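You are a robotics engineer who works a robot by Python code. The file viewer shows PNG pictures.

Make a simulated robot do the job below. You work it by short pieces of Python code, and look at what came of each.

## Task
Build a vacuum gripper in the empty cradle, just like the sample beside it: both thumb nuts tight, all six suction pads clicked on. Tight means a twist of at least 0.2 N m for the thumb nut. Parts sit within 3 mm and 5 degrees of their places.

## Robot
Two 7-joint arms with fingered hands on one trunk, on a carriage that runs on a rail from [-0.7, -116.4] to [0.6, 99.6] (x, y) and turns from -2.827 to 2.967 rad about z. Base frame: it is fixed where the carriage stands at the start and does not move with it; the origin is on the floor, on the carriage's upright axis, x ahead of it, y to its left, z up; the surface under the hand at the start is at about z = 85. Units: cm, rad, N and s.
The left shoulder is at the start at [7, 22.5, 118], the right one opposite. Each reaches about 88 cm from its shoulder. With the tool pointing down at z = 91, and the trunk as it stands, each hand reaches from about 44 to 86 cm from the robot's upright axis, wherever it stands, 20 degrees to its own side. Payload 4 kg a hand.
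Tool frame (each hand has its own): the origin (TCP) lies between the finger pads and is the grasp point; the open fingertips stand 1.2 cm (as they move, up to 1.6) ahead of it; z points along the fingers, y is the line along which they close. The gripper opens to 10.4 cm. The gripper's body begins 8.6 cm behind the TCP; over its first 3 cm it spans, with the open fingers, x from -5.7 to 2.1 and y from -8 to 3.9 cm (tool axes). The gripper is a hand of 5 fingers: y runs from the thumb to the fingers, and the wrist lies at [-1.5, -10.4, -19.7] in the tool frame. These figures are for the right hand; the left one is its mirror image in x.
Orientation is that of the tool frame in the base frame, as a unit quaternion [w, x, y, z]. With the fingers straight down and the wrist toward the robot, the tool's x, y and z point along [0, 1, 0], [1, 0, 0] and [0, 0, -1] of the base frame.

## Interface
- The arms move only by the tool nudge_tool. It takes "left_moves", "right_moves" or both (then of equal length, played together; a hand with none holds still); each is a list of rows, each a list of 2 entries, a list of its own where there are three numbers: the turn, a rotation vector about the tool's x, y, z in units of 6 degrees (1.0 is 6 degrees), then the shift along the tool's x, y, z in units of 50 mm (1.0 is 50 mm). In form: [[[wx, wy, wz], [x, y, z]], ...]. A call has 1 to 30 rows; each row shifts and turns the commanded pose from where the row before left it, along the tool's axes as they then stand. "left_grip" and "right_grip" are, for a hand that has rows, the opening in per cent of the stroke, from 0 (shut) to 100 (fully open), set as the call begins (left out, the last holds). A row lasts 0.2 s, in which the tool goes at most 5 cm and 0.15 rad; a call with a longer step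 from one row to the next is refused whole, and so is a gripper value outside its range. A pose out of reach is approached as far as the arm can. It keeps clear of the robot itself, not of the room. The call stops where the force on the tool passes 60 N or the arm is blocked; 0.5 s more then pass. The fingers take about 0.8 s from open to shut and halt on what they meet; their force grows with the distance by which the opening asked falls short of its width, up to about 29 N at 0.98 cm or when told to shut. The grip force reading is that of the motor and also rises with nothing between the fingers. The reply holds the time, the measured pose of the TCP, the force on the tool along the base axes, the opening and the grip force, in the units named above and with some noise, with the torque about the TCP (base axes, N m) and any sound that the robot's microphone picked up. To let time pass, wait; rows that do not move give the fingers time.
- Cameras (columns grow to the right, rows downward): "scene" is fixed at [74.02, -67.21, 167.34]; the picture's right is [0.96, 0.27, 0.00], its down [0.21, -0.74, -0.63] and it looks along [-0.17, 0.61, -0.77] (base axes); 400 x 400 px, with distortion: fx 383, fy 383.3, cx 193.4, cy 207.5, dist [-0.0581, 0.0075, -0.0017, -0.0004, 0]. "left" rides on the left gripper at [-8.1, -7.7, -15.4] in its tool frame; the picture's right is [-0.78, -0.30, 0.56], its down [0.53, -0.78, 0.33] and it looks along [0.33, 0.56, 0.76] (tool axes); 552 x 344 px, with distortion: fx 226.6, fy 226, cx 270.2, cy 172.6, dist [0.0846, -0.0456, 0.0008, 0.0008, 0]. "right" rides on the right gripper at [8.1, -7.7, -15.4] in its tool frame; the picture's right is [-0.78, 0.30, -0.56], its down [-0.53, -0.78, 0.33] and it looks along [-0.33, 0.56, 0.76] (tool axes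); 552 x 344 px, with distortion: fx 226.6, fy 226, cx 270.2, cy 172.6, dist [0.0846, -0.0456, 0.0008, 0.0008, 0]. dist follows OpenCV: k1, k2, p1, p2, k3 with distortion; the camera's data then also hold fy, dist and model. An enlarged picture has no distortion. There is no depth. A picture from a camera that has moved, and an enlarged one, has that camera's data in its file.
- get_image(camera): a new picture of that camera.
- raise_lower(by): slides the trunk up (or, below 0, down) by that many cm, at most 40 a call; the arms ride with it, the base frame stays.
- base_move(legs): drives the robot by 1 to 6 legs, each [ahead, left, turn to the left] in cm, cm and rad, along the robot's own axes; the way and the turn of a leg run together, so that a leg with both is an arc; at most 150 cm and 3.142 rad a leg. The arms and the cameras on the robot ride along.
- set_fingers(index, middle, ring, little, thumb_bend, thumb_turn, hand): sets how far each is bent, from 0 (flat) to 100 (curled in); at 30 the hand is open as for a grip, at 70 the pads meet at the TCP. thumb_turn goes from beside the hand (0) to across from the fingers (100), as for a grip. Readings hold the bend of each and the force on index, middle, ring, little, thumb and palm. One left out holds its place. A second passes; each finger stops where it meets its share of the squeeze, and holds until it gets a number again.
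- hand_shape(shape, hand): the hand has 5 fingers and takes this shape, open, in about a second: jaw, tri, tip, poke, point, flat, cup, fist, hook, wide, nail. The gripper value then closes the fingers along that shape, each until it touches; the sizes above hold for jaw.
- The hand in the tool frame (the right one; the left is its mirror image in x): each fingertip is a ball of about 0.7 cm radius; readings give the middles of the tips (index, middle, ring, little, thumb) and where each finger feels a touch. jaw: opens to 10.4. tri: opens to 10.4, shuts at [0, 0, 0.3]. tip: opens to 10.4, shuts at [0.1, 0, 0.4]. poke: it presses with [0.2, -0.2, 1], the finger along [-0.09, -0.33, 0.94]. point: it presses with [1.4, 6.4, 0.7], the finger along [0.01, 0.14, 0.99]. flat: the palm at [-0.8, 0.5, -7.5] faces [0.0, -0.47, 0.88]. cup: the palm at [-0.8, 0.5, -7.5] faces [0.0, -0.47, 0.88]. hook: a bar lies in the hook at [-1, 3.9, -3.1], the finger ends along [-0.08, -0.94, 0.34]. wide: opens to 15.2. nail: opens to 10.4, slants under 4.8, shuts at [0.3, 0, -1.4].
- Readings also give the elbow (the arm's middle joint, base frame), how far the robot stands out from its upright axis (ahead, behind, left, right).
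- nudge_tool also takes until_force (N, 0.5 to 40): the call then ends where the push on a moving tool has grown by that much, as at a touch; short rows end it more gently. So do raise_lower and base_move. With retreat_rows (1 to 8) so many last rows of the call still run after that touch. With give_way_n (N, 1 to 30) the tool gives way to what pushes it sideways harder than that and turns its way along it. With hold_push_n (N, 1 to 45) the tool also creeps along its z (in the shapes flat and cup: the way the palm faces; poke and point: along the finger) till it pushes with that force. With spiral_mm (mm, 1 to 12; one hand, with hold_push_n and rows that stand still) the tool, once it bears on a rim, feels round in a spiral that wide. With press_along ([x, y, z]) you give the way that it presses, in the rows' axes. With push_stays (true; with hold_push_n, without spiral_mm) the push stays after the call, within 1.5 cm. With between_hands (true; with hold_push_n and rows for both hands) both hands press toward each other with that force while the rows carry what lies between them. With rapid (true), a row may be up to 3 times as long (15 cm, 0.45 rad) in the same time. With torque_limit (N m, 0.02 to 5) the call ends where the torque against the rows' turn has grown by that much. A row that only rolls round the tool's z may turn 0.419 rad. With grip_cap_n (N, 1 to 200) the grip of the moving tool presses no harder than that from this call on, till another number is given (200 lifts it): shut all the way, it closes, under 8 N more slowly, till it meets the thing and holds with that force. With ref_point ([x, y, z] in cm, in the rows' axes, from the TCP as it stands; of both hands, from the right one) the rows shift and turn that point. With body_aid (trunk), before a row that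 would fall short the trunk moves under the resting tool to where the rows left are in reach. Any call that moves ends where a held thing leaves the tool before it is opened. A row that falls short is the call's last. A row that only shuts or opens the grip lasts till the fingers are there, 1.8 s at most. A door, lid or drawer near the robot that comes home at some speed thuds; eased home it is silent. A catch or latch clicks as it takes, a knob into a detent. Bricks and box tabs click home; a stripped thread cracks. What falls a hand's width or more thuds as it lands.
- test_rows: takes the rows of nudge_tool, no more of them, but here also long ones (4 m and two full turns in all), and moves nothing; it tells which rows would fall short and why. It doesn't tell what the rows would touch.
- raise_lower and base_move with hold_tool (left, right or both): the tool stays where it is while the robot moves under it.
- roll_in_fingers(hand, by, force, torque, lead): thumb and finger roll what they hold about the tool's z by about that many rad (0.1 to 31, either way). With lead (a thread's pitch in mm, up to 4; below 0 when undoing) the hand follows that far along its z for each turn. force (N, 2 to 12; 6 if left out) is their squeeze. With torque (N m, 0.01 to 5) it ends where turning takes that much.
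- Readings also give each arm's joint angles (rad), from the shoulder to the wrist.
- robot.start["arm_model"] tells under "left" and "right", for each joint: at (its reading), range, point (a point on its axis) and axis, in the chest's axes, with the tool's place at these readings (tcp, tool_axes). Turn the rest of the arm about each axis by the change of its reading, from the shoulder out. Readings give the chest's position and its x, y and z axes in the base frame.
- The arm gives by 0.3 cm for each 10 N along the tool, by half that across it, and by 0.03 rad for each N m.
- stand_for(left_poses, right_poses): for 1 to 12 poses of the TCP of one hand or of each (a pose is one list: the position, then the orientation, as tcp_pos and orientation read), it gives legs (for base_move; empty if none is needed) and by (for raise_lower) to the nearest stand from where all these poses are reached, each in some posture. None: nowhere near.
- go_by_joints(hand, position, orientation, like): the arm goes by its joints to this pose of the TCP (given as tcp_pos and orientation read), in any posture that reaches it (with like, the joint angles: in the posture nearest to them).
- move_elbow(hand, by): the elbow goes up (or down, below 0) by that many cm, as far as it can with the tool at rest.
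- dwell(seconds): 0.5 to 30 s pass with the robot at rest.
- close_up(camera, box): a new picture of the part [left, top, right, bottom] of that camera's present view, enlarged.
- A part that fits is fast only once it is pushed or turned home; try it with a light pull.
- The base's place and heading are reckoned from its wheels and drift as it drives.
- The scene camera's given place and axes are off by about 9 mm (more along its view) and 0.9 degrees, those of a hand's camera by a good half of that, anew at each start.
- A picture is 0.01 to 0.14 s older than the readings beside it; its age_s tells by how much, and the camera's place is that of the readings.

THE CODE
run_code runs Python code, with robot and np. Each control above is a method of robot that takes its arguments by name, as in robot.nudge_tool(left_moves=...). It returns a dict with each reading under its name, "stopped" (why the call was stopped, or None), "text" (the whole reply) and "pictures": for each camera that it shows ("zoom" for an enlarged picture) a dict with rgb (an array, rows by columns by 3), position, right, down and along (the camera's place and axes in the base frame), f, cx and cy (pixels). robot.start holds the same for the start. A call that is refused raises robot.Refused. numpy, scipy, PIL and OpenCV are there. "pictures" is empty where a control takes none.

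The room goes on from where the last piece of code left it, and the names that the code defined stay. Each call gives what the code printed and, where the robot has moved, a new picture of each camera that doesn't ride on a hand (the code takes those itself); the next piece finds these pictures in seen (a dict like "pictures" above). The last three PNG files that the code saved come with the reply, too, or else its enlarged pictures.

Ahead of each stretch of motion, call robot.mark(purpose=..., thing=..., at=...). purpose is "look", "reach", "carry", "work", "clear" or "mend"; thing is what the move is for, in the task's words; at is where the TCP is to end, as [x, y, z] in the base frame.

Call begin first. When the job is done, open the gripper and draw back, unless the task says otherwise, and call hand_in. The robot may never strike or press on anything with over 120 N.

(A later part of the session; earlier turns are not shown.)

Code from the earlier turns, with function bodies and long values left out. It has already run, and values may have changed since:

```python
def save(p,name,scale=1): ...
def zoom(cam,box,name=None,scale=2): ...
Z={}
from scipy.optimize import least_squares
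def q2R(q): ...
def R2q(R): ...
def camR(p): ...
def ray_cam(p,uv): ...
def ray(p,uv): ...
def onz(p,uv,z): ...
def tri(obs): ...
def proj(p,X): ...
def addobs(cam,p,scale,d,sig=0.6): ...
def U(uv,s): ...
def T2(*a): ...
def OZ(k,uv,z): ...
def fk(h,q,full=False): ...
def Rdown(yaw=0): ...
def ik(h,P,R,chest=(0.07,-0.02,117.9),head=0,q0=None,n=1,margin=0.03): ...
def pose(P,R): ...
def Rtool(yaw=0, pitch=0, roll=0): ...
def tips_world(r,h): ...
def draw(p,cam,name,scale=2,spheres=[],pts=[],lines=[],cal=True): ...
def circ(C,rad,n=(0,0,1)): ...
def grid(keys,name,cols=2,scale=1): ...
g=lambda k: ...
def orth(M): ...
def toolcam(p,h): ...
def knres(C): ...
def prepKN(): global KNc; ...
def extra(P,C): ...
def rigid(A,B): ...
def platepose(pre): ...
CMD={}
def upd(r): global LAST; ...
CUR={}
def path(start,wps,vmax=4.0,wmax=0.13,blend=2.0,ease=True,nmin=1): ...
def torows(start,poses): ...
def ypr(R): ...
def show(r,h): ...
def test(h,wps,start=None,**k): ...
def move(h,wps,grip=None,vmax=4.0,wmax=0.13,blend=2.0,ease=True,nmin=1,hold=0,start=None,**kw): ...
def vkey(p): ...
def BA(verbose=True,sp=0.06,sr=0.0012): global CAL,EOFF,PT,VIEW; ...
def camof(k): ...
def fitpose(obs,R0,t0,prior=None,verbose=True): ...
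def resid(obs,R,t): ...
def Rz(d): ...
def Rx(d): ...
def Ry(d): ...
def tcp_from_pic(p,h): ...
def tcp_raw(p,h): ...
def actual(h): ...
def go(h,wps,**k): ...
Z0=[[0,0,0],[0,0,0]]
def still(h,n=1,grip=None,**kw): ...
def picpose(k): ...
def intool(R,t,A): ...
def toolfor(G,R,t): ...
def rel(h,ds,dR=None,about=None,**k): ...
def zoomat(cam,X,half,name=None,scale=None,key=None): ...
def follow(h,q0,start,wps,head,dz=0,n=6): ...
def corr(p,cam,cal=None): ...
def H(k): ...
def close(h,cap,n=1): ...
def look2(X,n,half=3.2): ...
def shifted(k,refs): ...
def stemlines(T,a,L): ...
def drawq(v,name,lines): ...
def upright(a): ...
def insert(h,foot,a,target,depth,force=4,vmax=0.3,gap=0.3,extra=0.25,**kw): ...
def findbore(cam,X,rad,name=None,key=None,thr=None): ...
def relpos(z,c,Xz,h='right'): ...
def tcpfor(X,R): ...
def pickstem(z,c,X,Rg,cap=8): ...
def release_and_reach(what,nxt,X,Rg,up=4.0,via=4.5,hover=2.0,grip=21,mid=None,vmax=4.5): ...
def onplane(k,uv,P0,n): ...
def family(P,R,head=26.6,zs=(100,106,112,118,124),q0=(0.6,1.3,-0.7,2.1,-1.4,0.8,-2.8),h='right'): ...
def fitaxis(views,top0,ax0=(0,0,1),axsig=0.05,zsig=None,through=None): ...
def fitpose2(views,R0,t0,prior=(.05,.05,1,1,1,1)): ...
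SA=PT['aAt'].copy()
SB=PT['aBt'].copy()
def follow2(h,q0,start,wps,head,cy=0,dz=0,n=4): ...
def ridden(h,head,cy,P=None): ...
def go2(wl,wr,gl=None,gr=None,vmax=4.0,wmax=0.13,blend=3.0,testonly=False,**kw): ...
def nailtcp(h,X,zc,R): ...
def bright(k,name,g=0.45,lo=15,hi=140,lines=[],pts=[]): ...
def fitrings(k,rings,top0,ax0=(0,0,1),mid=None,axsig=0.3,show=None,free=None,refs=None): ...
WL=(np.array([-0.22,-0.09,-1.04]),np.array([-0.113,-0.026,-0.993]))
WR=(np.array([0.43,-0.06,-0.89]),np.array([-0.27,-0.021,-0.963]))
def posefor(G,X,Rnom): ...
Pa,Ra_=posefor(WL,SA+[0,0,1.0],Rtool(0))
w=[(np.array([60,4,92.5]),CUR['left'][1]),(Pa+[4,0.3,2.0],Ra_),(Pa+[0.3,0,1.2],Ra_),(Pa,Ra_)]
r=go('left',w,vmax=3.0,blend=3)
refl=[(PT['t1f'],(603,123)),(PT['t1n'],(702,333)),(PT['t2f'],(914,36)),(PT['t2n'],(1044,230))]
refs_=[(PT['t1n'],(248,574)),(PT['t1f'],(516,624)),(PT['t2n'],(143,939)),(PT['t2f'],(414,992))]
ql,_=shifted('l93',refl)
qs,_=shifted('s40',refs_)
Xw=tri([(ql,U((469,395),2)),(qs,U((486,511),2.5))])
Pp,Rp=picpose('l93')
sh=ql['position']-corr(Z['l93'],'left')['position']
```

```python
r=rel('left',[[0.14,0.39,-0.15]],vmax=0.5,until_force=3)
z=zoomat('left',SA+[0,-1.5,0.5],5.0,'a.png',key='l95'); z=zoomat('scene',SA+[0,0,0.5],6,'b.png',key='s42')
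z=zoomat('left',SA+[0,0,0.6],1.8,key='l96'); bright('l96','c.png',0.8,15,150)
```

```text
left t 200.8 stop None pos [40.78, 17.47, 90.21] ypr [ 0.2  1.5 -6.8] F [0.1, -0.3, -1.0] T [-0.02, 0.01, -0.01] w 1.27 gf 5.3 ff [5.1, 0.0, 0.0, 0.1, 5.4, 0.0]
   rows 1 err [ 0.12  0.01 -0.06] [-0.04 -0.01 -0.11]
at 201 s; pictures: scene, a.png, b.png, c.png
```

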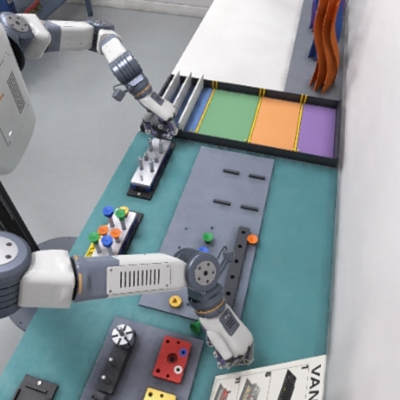

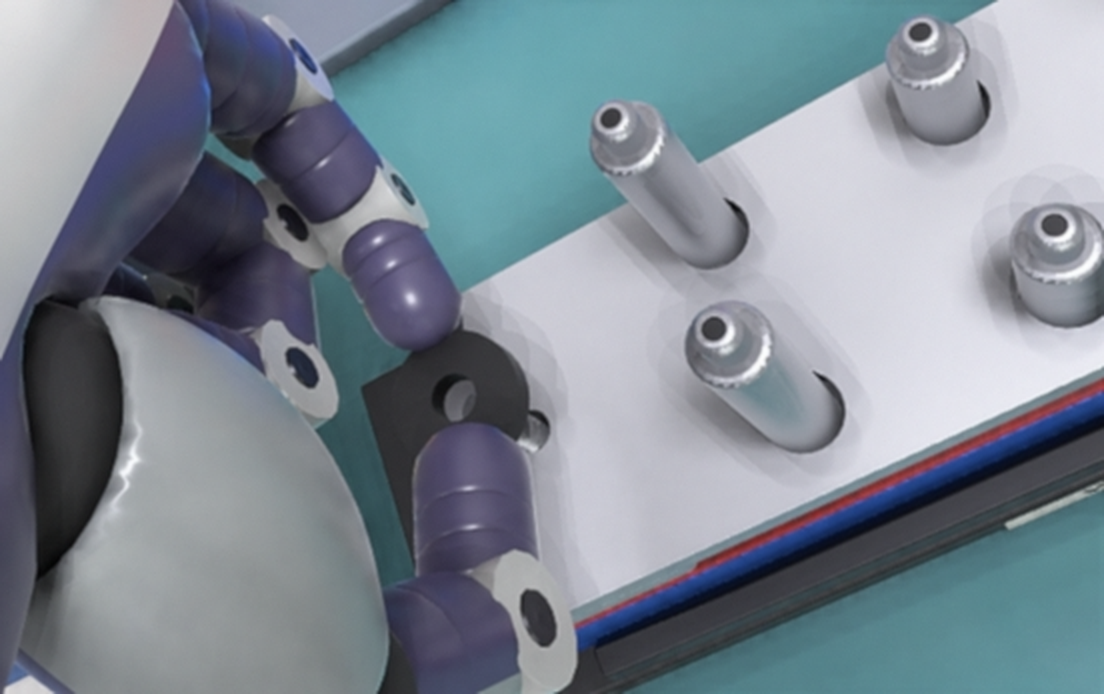

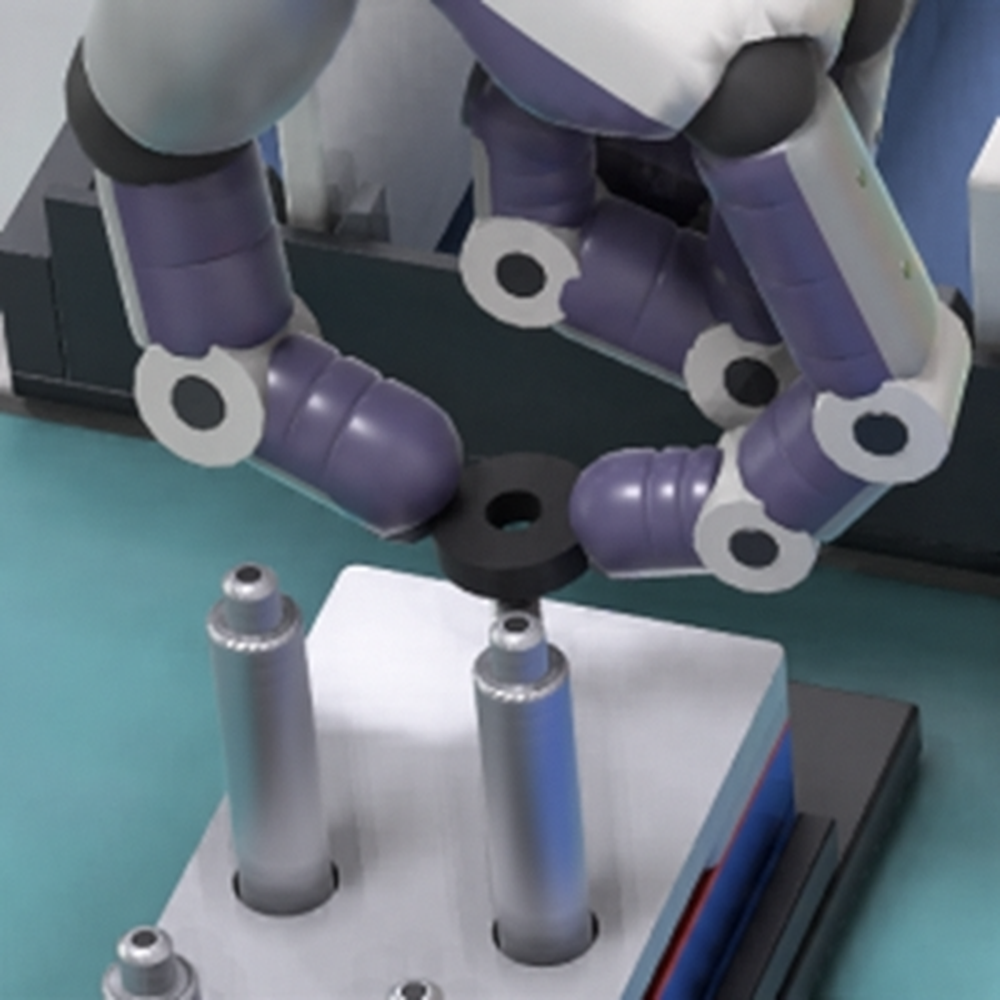

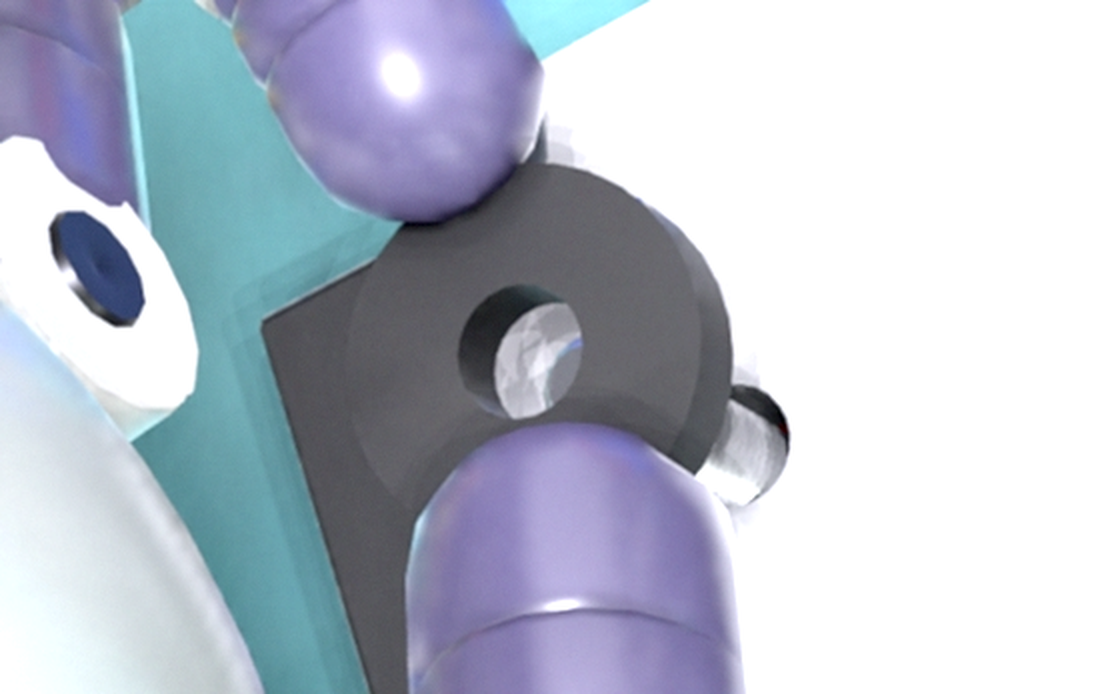

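```python
refl=[(PT['t1f'],(610,118)),(PT['t1n'],(714,328)),(PT['t2f'],(920,32)),(PT['t2n'],(1053,224))]
ql,_=shifted('l95',refl); qs,_=shifted('s42',refs_)
Xw=tri([(ql,U((454,398),2)),(qs,U((513,509),2.5))]); print(Xw,SA)
q,_=shifted('l96',[(Xw[0],(520,352))])
print('stud top at 90.46',onz(q,U((596,390),2),90.46),'stud foot',onz(q,U((733,452),2),88.55))
draw(dict(Z['l96'],**{n:q[n] for n in ['position','right','down','along']}),'left','a.png',2,lines=[circ(SA,0.21),circ(SA-[0,0,0.09],0.3),circ(SA-[0,0,1.9],0.3),circ(Xw[0]-[0,0,0.5],0.345)],cal=False)
draw(dict(Z['s42'],**{n:qs[n] for n in ['position','right','down','along']}),'scene','b.png',2.5,lines=[circ(SA,0.21),circ(SA-[0,0,0.09],0.3),circ(SA-[0,0,1.0],0.3),circ(Xw[0]-[0,0,0.5],0.345)],cal=False)
```

```text
l95 shift [-0.068 -0.194  0.11 ]
   s42 shift [-0.01   0.013 -0.021]
(array([40.656, 17.24 , 91.082]), [0.01, 0.01]) [40.59  17.211 90.463]
   l96 shift [-0.002 -0.127 -0.047]
stud top at 90.46 [40.539 17.139 90.46 ] stud foot [40.618 17.147 88.55 ]
at 201 s; pictures: a.png, b.png
```

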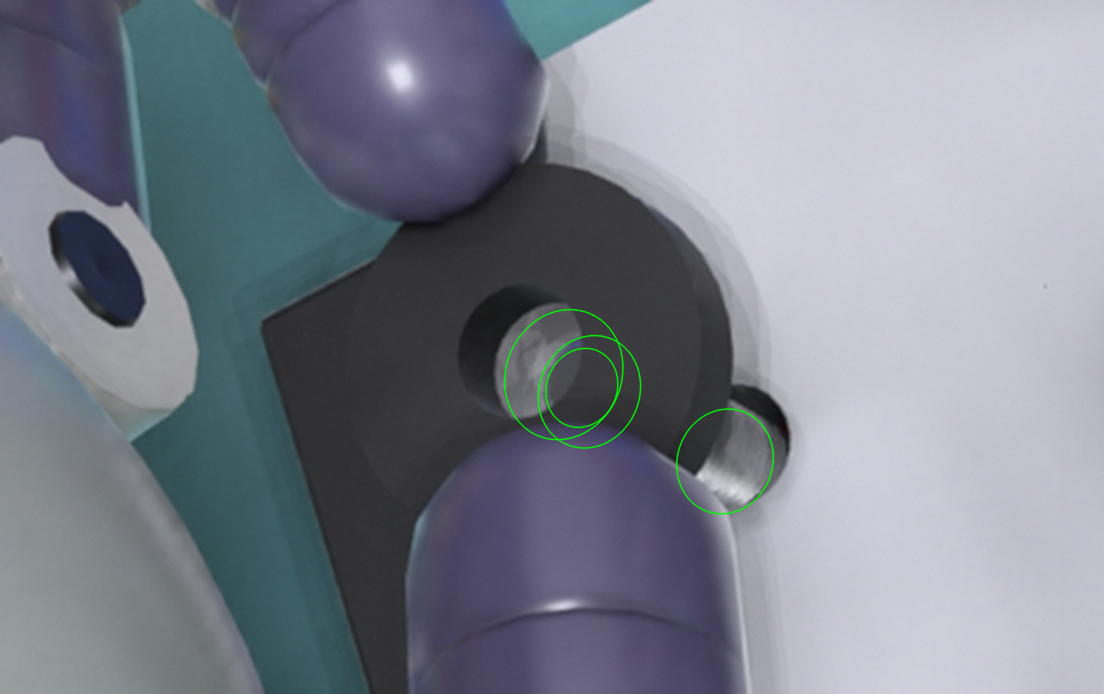

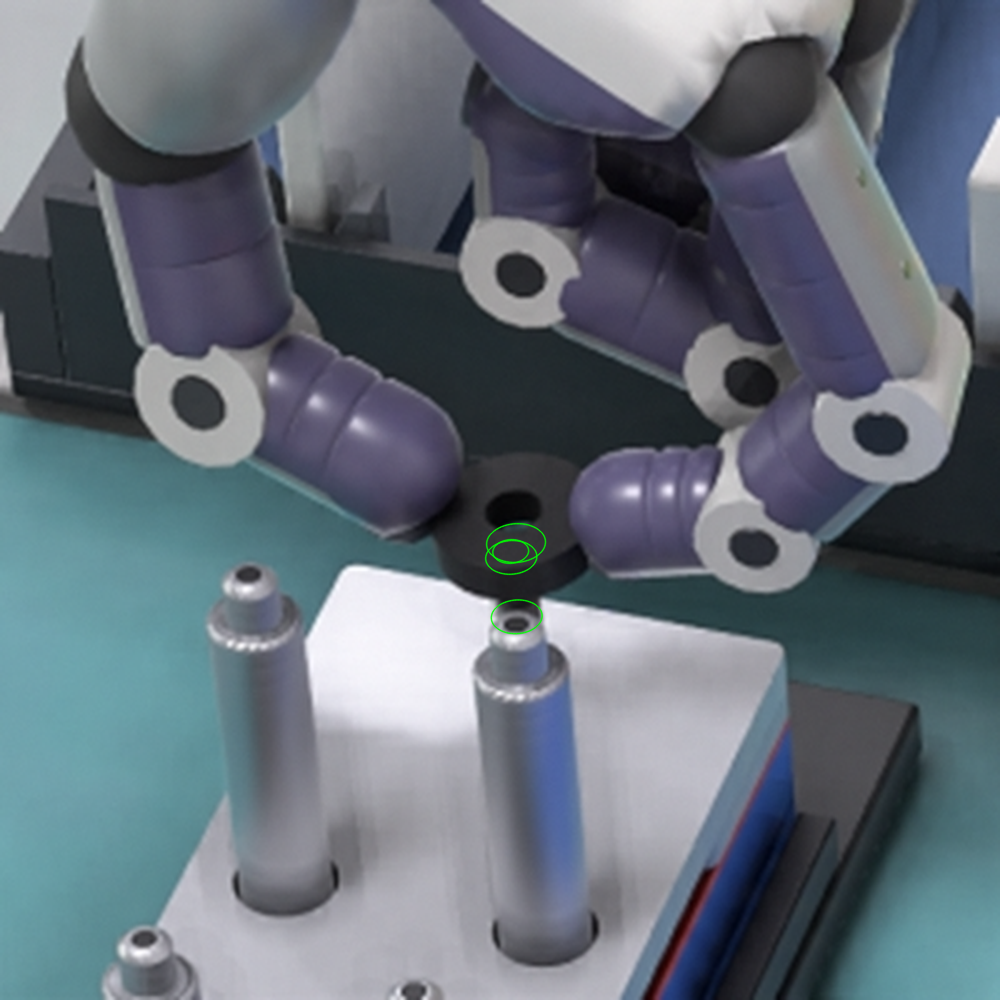

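```python
r=rel('left',[[-0.04,-0.05,-0.08],[-0.05,-0.05,-2.2]],vmax=0.3,blend=0.05,until_force=2.5)
print(r.get('left_touch'))
z=zoomat('left',SA+[0,0,-1],3.0,'a.png',key='l97'); z=zoomat('scene',SA+[0,0,-0.5],6,'b.png',key='s43')
```

```text
left t 203.6 stop stopped in row 10 (left hand): the force on the tool changed by as much as was asked; the commanded pose now lies on the row's line, as far along as the tool got pos [40.74, 17.44, 88.23] ypr [ 0.2  1.5 -6.8] F [-0.5, -1.1, 1.1] T [-0.03, 0.0, 0.02] w 1.28 gf 5.6 ff [4.7, 0.0, 0.0, 0.1, 5.7, 0.0]
   rows 10 err [0.01 0.03 0.28] [0.   0.03 0.02]
[[-0.04, 0.83, -0.95], None, None, None, [0.0, -1.11, -0.78]]
at 204 s; pictures: scene, a.png, b.png
```

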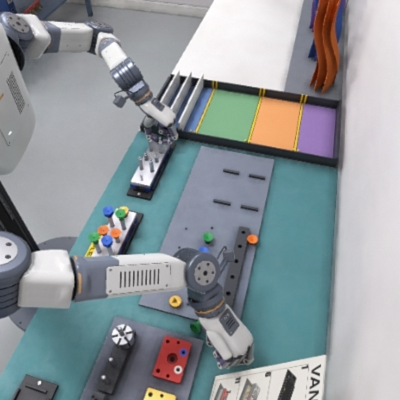

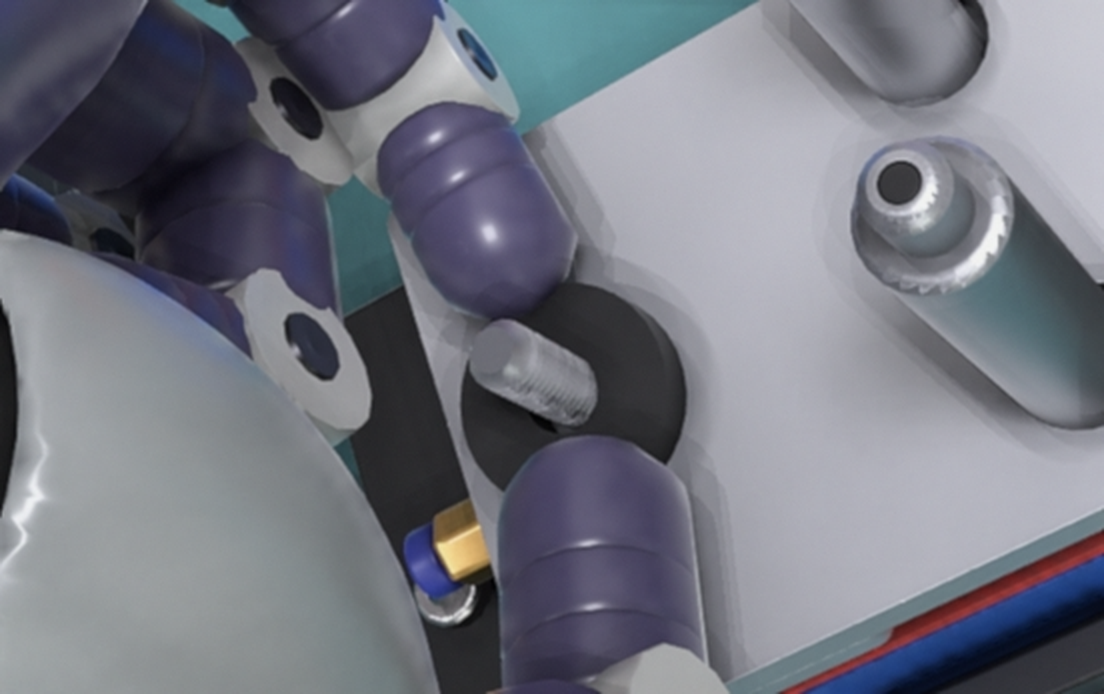

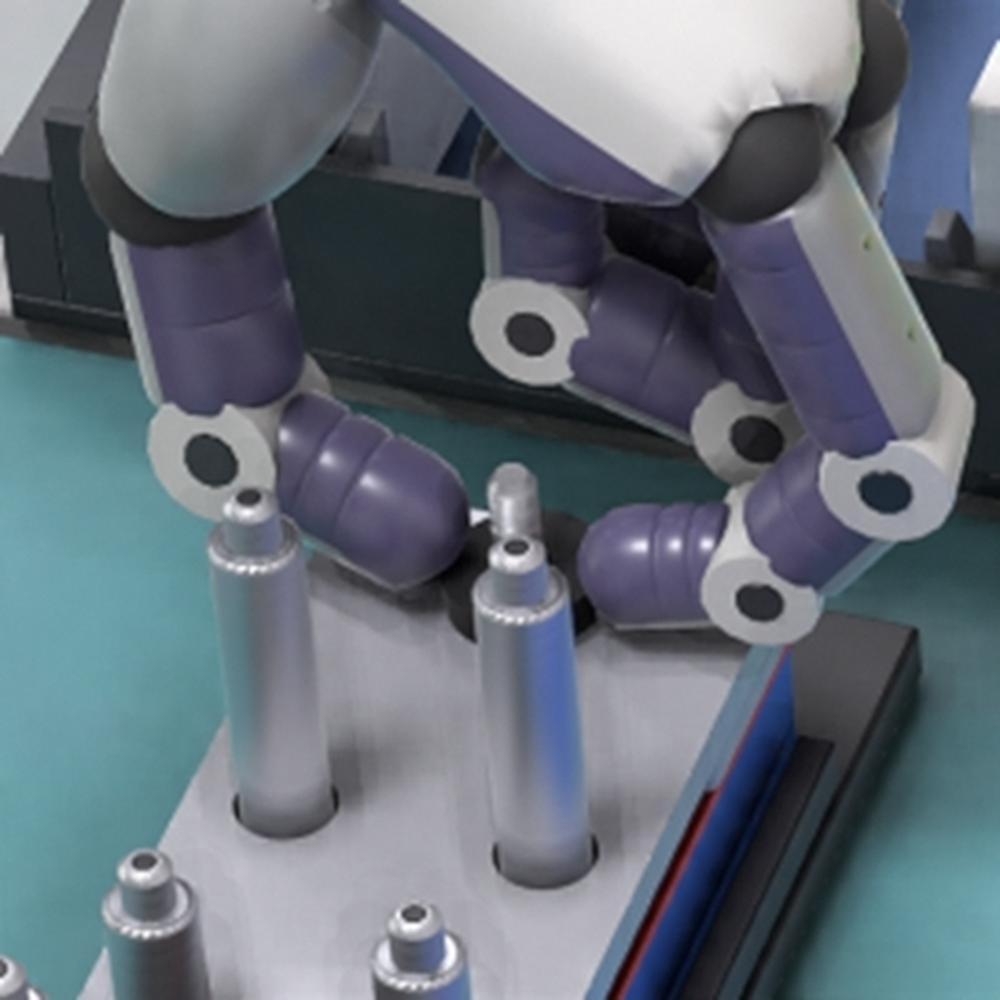

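```python
def go2p(wl,wr,gl=None,gr=None,vl=4.0,vr=4.0,wmax=0.13,blend=3.0,dl=0,dr=0,testonly=False,**kw):
    """each hand at its own pace; dl, dr: rows of delay"""
    sl,sr=actual('left'),actual('right')
    pl=path(sl,wl,vl,wmax,blend); pr=path(sr,wr,vr,wmax,blend)
    L=[Z0]*dl+torows(sl,pl); R=[Z0]*dr+torows(sr,pr); n=max(len(L),len(R)); L+=[Z0]*(n-len(L)); R+=[Z0]*(n-len(R))
    a=dict(left_moves=L,right_moves=R); t=robot.test_rows(**a)['text']
    if testonly or not t.startswith('every'): print(n,t); return None
    if gl is not None: a['left_grip']=gl
    if gr is not None: a['right_grip']=gr
    r=robot.nudge_tool(**a,**kw); upd(r); CMD['left']=CMD['right']=None
    for h,p in [('left',pl),('right',pr)]:
        show(r,h); print('   rows',n,'err',(CUR[h][0]-p[-1][0]).round(2),'touch',r.get(h+'_touch'),'q',r[h+'_joint angles'],'elbow',r[h+'_elbow'])
    return r
SA=np.array([40.60,17.18,90.46])
AL=actual('left'); AR=actual('right')
Pb,Rb_=posefor(WR,SB+[0,0,1.1],Rtool(-10,0,-16)); print(Pb,ypr(Rb_))
wl=[(AL[0]+[0,0,4.5],AL[1]),(np.array([53,17,96.]),Rtool(-35))]
wr=[(AR[0]+[-2,2,5],AR[1]),(np.array([54,-12,95.]),Rb_),(Pb+[3,-0.8,2.2],Rb_),(Pb+[0.2,0,1.0],Rb_),(Pb,Rb_)]
go2p(wl,wr,vl=3.5,vr=3.8,testonly=True)
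robot.mark(purpose="clear",thing="washer",at=[53,17,96])
r=still('left',1,grip=27)
robot.mark(purpose="carry",thing="washer",at=[float(v) for v in Pb-[0,0,2.5]])
r=go2p(wl,wr,vl=3.5,vr=3.8)
z=zoomat('right',SB+[0,1.5,0.5],5.0,'a.png',key='r98'); z=zoomat('scene',SB+[0,0,0.5],6,'b.png',key='s44')
z=zoomat('left',SB+[0,1,0.5],4.0,'c.png',key='l98')
```

```text
[40.449  0.552 90.828] [ -9.996   1.203 -15.662]
17 every row is in reach
left fingertips at the last pose, as now bent (base frame): [[54.1, 16.0, 97.4], [53.6, 17.8, 101.7], [54.2, 19.4, 102.4], [54.8, 20.3, 102.9], [51.7, 17.7, 97.4]]
right fingertips at the last pose, as now bent (base frame): [[41.9, 1.0, 92.1], [40.4, 1.3, 96.6], [40.0, 0.0, 97.8], [39.8, -1.0, 98.6], [39.1, 1.5, 92.2]]
left t 204.9 stop None pos [40.81, 17.58, 88.21] ypr [ 0.2  1.5 -6.8] F [-0.5, 0.7, 0.2] T [0.02, -0.02, -0.03] w 2.79 gf 0.1 ff [0.0, 0.0, 0.0, 0.1, 0.0, 0.1]
   tips [[-0.19, 2.04, -1.39], [0.86, -0.45, -4.77], [2.53, -0.74, -5.87], [3.65, -0.78, -6.21], [-0.22, -2.3, -1.52]] touch None mean [-0.06, -0.66, 0.25]
left t 208.8 stop None pos [53.05, 17.01, 96.03] ypr [-35.1   0.2   0.1] F [-0.1, -0.1, -0.3] T [-0.01, -0.01, 0.02] w 2.8 gf 0.0 ff [0.0, 0.0, 0.0, 0.1, 0.0, 0.0]
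   rows 17 err [0.05 0.01 0.03] touch None q [1.126, 0.716, -1.028, 1.765, 1.241, -1.216, 0.059] elbow [20.09, 41.99, 107.41]
right t 208.8 stop None pos [40.5, 0.39, 91.0] ypr [ -9.9   1.2 -15.9] F [0.8, 0.9, -0.3] T [-0.02, -0.01, 0.05] w 1.24 gf 5.4 ff [4.3, 0.1, 0.0, 0.1, 4.2, 0.0]
   rows 17 err [ 0.05 -0.16  0.17] touch [[0.34, 0.75, -0.74], None, None, None, [0.48, -1.03, -0.75]] q [1.733, 0.065, -1.941, 1.97, -1.866, 1.782, -0.916] elbow [44.84, -20.05, 122.66]
at 209 s; pictures: scene, a.png, b.png, c.png
```

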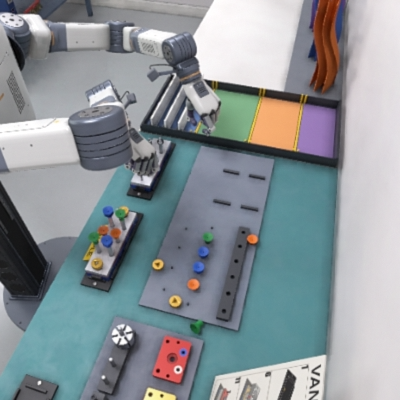

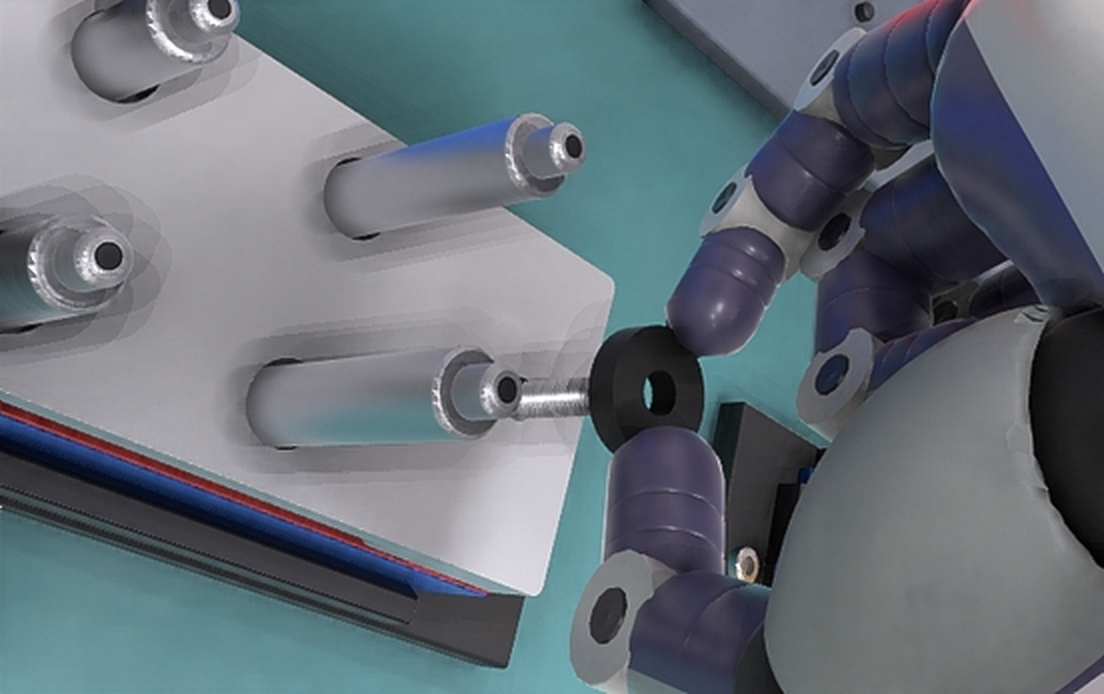

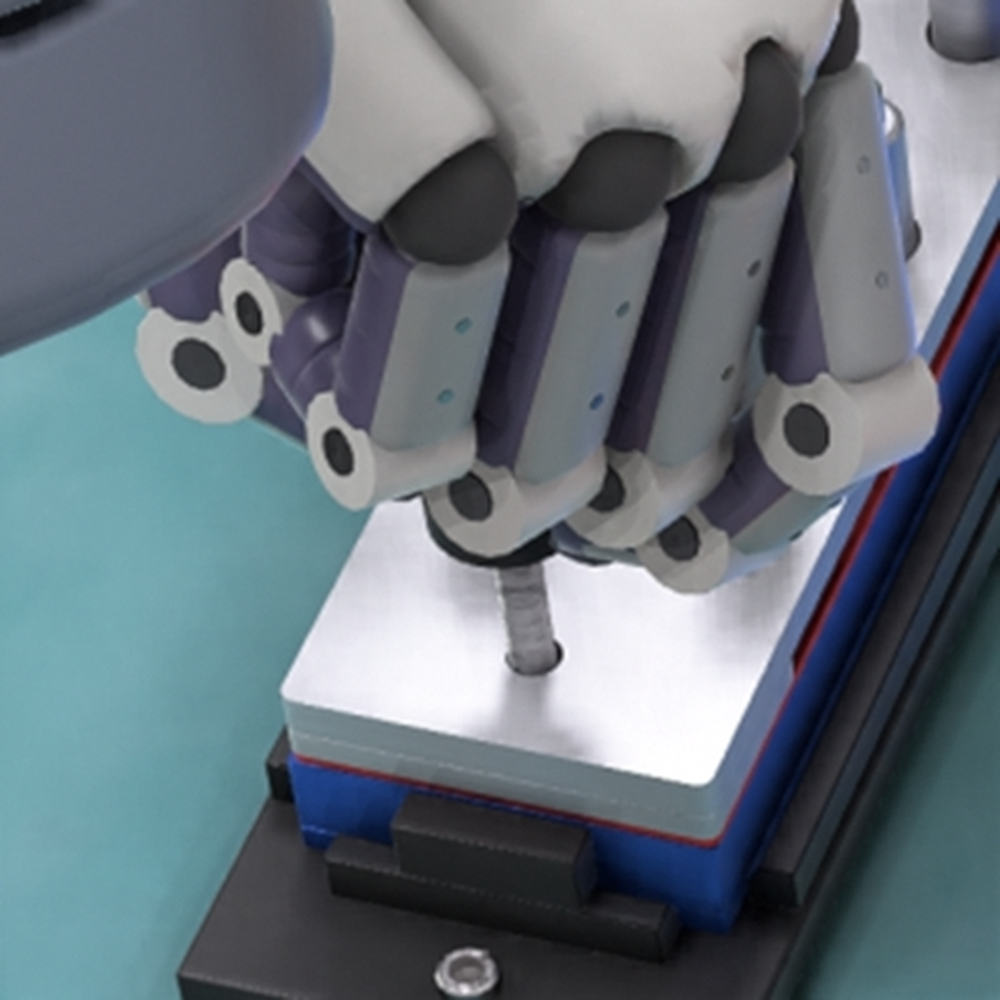

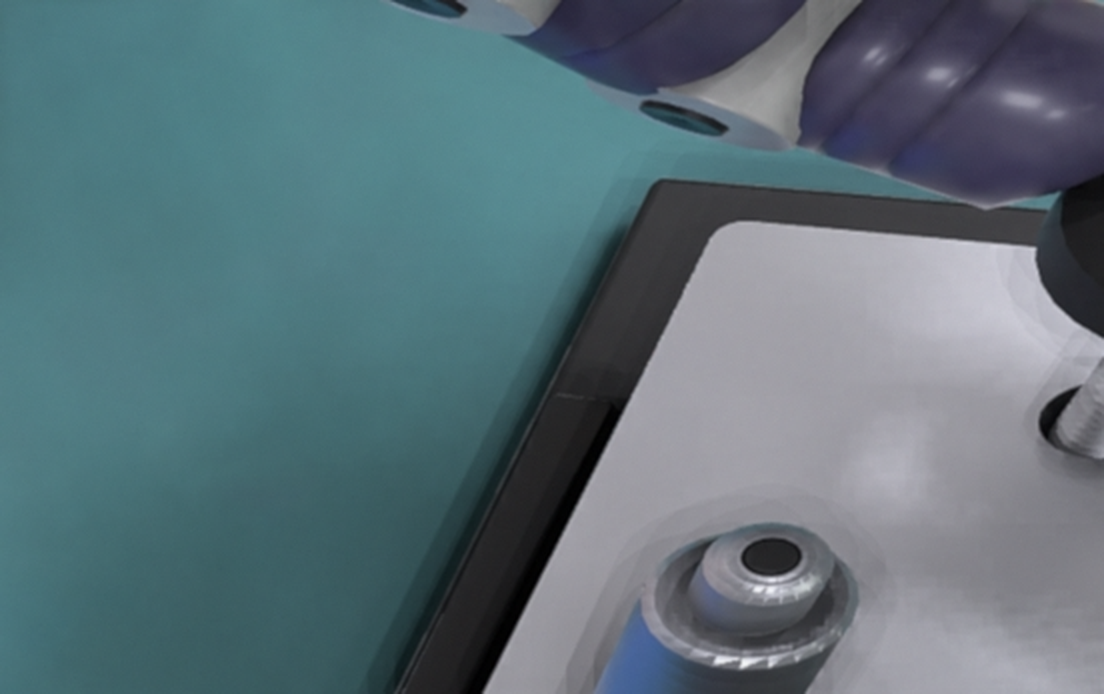

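```python
def fitringsM(views,top0,ax0=(0,0,1),mid=None,axsig=0.3,show=None,extra=[]):
    """views: (key, refs, rings[(radius, depth, [pixels])], sigma px)"""
    Q=[(shifted(v[0],v[1]),v[2],v[3] if len(v)>3 else 1.5) for v in views]
    ax0=np.array(ax0,float); ax0/=np.linalg.norm(ax0); e1=np.cross(ax0,[0.3,0.9,0.1]); e1/=np.linalg.norm(e1); e2=np.cross(ax0,e1)
    def un(x):
        a=ax0+x[3]*e1+x[4]*e2; return top0+x[:3],a/np.linalg.norm(a)
    t=np.linspace(0,2*np.pi,361)[:,None]
    def f(x):
        T,a=un(x); u=np.cross(a,e2); u/=np.linalg.norm(u); v=np.cross(a,u); res=[]
        for (q,sc),rings,sg in Q:
            for rad,dp,px in rings:
                if rad==0:
                    res+=list((((proj(q,T-dp*a)[0]+0.5)*sc-0.5)-np.array(px[0]))/sg); continue
                C=(proj(q,T-dp*a+rad*(np.cos(t)*u+np.sin(t)*v))+0.5)*sc-0.5
                for p_ in px:
                    d=C-np.array(p_); i=min(np.argmin((d*d).sum(1)),359); e=C[i+1]-C[i]; e/=np.linalg.norm(e); res.append((d[i,0]*e[1]-d[i,1]*e[0])/sg)
        if mid is not None: res+=list((T-mid[1]*a-mid[0])/mid[2])
        return np.r_[res,x[3:]/axsig]
    s=least_squares(f,np.zeros(5),x_scale=0.1); T,a=un(s.x)
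    print('top',T,'axis',a,'tilt %.1f'%np.degrees(np.arccos(abs(a[2]))),'res',s.fun.round(1))
    if show:
        allr=sorted({(rad,dp) for _,rings,_ in Q for rad,dp,_ in rings if rad>0})
        for v,((q,sc),rings,_),nm in zip(views,Q,['a.png','b.png','c.png']):
            draw(dict(Z[v[0]],**{n:q[n] for n in ['position','right','down','along']}),camof(v[0]),nm,sc,lines=[circ(T-dp*a,rad,a) for rad,dp in allr]+extra,cal=False)
    return T,a
SB=np.array([40.53,1.18,90.47])
refr=[(PT['t3f'],(573,147)),(PT['t3n'],(506,388)),(PT['t2n'],(107,256)),(PT['t2f'],(221,6))]
q,_=shifted('r98',refr); Pp,Rp=picpose('r98'); model=Pp+(q['position']-corr(Z['r98'],'right')['position'])+Rp@WR[0]; print('model',model)
T,a=fitringsM([('r98',refr,[(0,0,[(659,392)]),(1.01,0,[(704,395),(655,325),(612,385)]),(1.01,0.5,[(589,388),(600,348),(600,435)])]),
 ('s44',[(np.array([40.53,1.13,88.55]),(534,656))],[(1.01,0.5,[(432,535),(460,558),(505,568),(545,556)])],2.5),
 ('l98',[(PT['t3f'],(771,557))],[(1.01,0.5,[(1037,255),(1060,305),(1103,337)])],8)],model,axsig=0.1,show=True,extra=[circ(SB-[0,0,d],0.3) for d in (0.1,1.0,1.9)])
print('foot',T-0.5*a,SB)
```

```text
r98 shift [-0.02   0.119 -0.012]
model [40.536  1.068 91.58 ]
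   r98 shift [-0.02   0.119 -0.012]
   s44 shift [-0.066  0.026  0.05 ]
   l98 shift [-0.027 -0.162  0.085]
top [40.477  1.174 91.625] axis [ 0.01  -0.005  1.   ] tilt 0.7 res [ 1.2  0.4 -0.2 -1.2  1.1 -0.7 -0.8 -1.3 -0.4 -0.2  0.6 -0.7  0.6  0.1 -0.  -0.1  0. ]
foot [40.471  1.177 91.125] [40.53  1.18 90.47]
at 209 s; pictures: a.png, b.png, c.png
```

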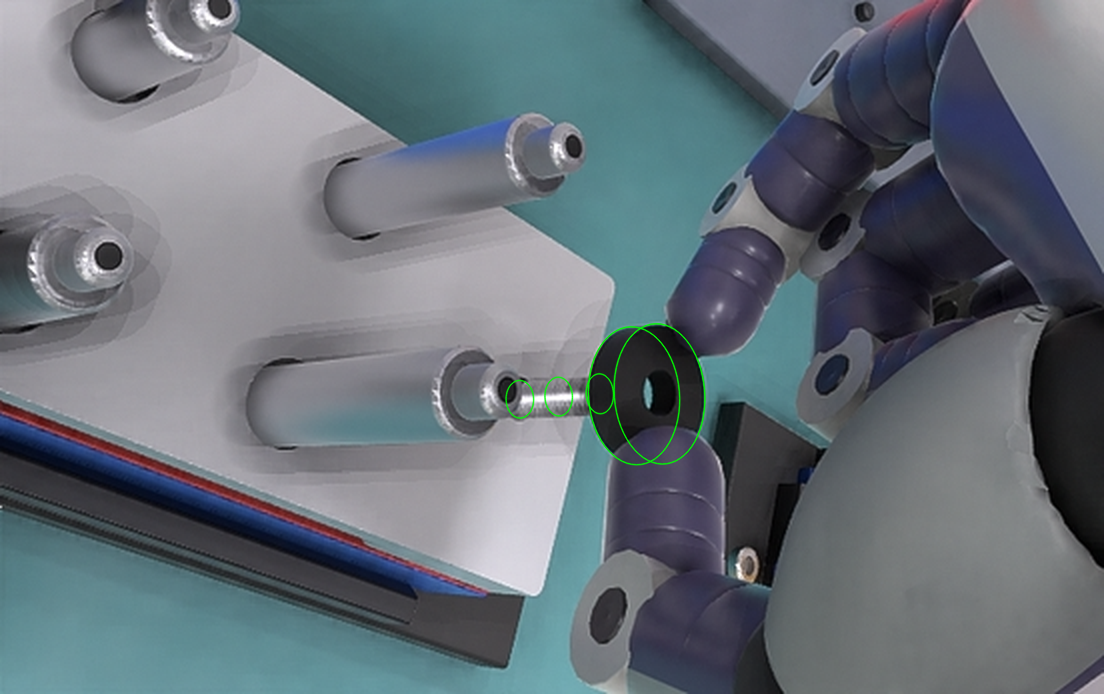

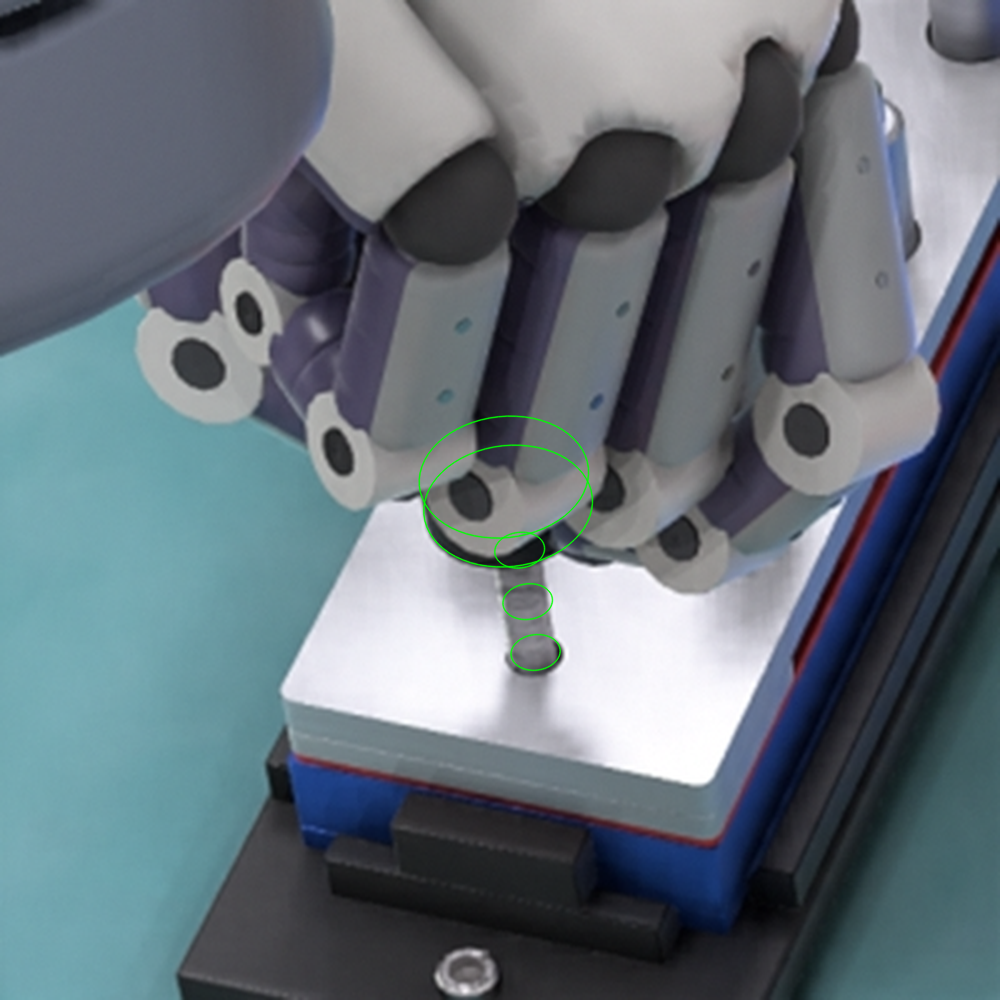

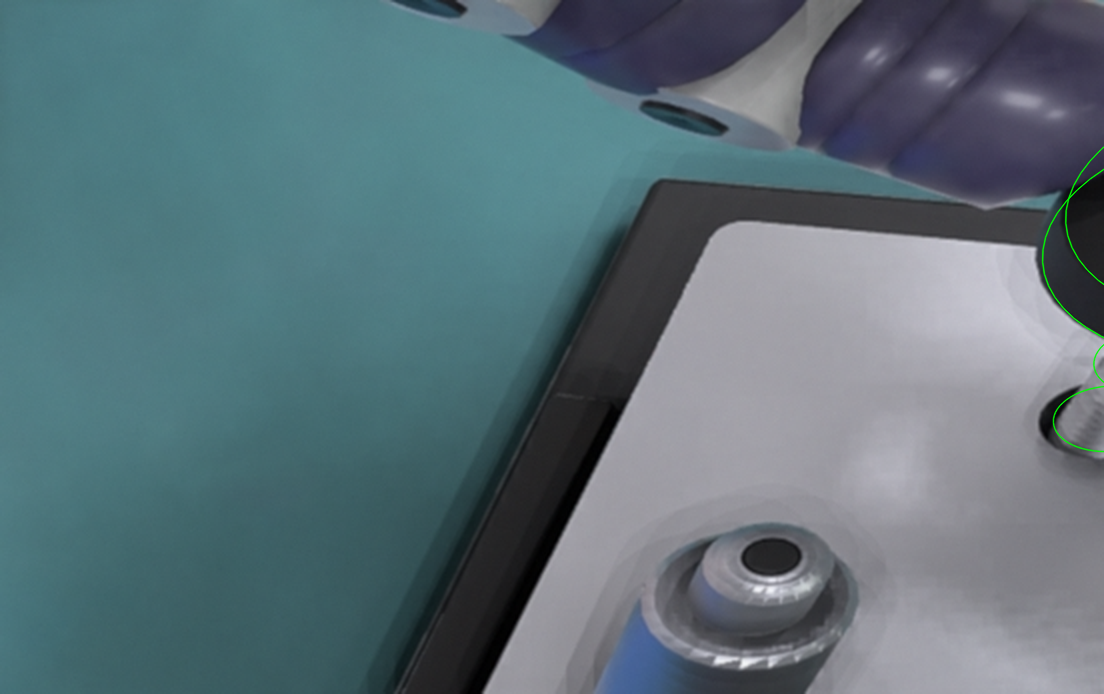

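```python
r=rel('right',[[0.03,0.02,-0.4],[0.03,0.02,-2.8]],vmax=0.35,blend=0.1,until_force=2.5)
print(r.get('right_touch'))
z=zoomat('right',SB+[0,0,-1],3.0,'a.png',key='r99'); z=zoomat('scene',SB+[0,0,-0.5],6,'b.png',key='s45')
z=zoomat('scene',np.array([56.5,-26.5,86.5]),7,'c.png',key='s46')
```

```text
right t 210.3 stop stopped in row 5 (right hand): the force on the tool changed by as much as was asked; the commanded pose now lies on the row's line, as far along as the tool got pos [40.48, 0.73, 90.15] ypr [ -9.8   1.2 -15.8] F [0.6, -0.4, 0.3] T [0.02, -0.01, 0.0] w 1.22 gf 5.4 ff [4.3, 0.0, 0.0, 0.0, 4.5, 0.1]
   rows 11 err [-0.04  0.39  2.05] [-0.04  0.12  0.1 ]
[[0.32, 0.8, -0.8], None, None, None, [0.49, -1.12, -0.75]]
at 210 s; pictures: scene, a.png, b.png, c.png
```

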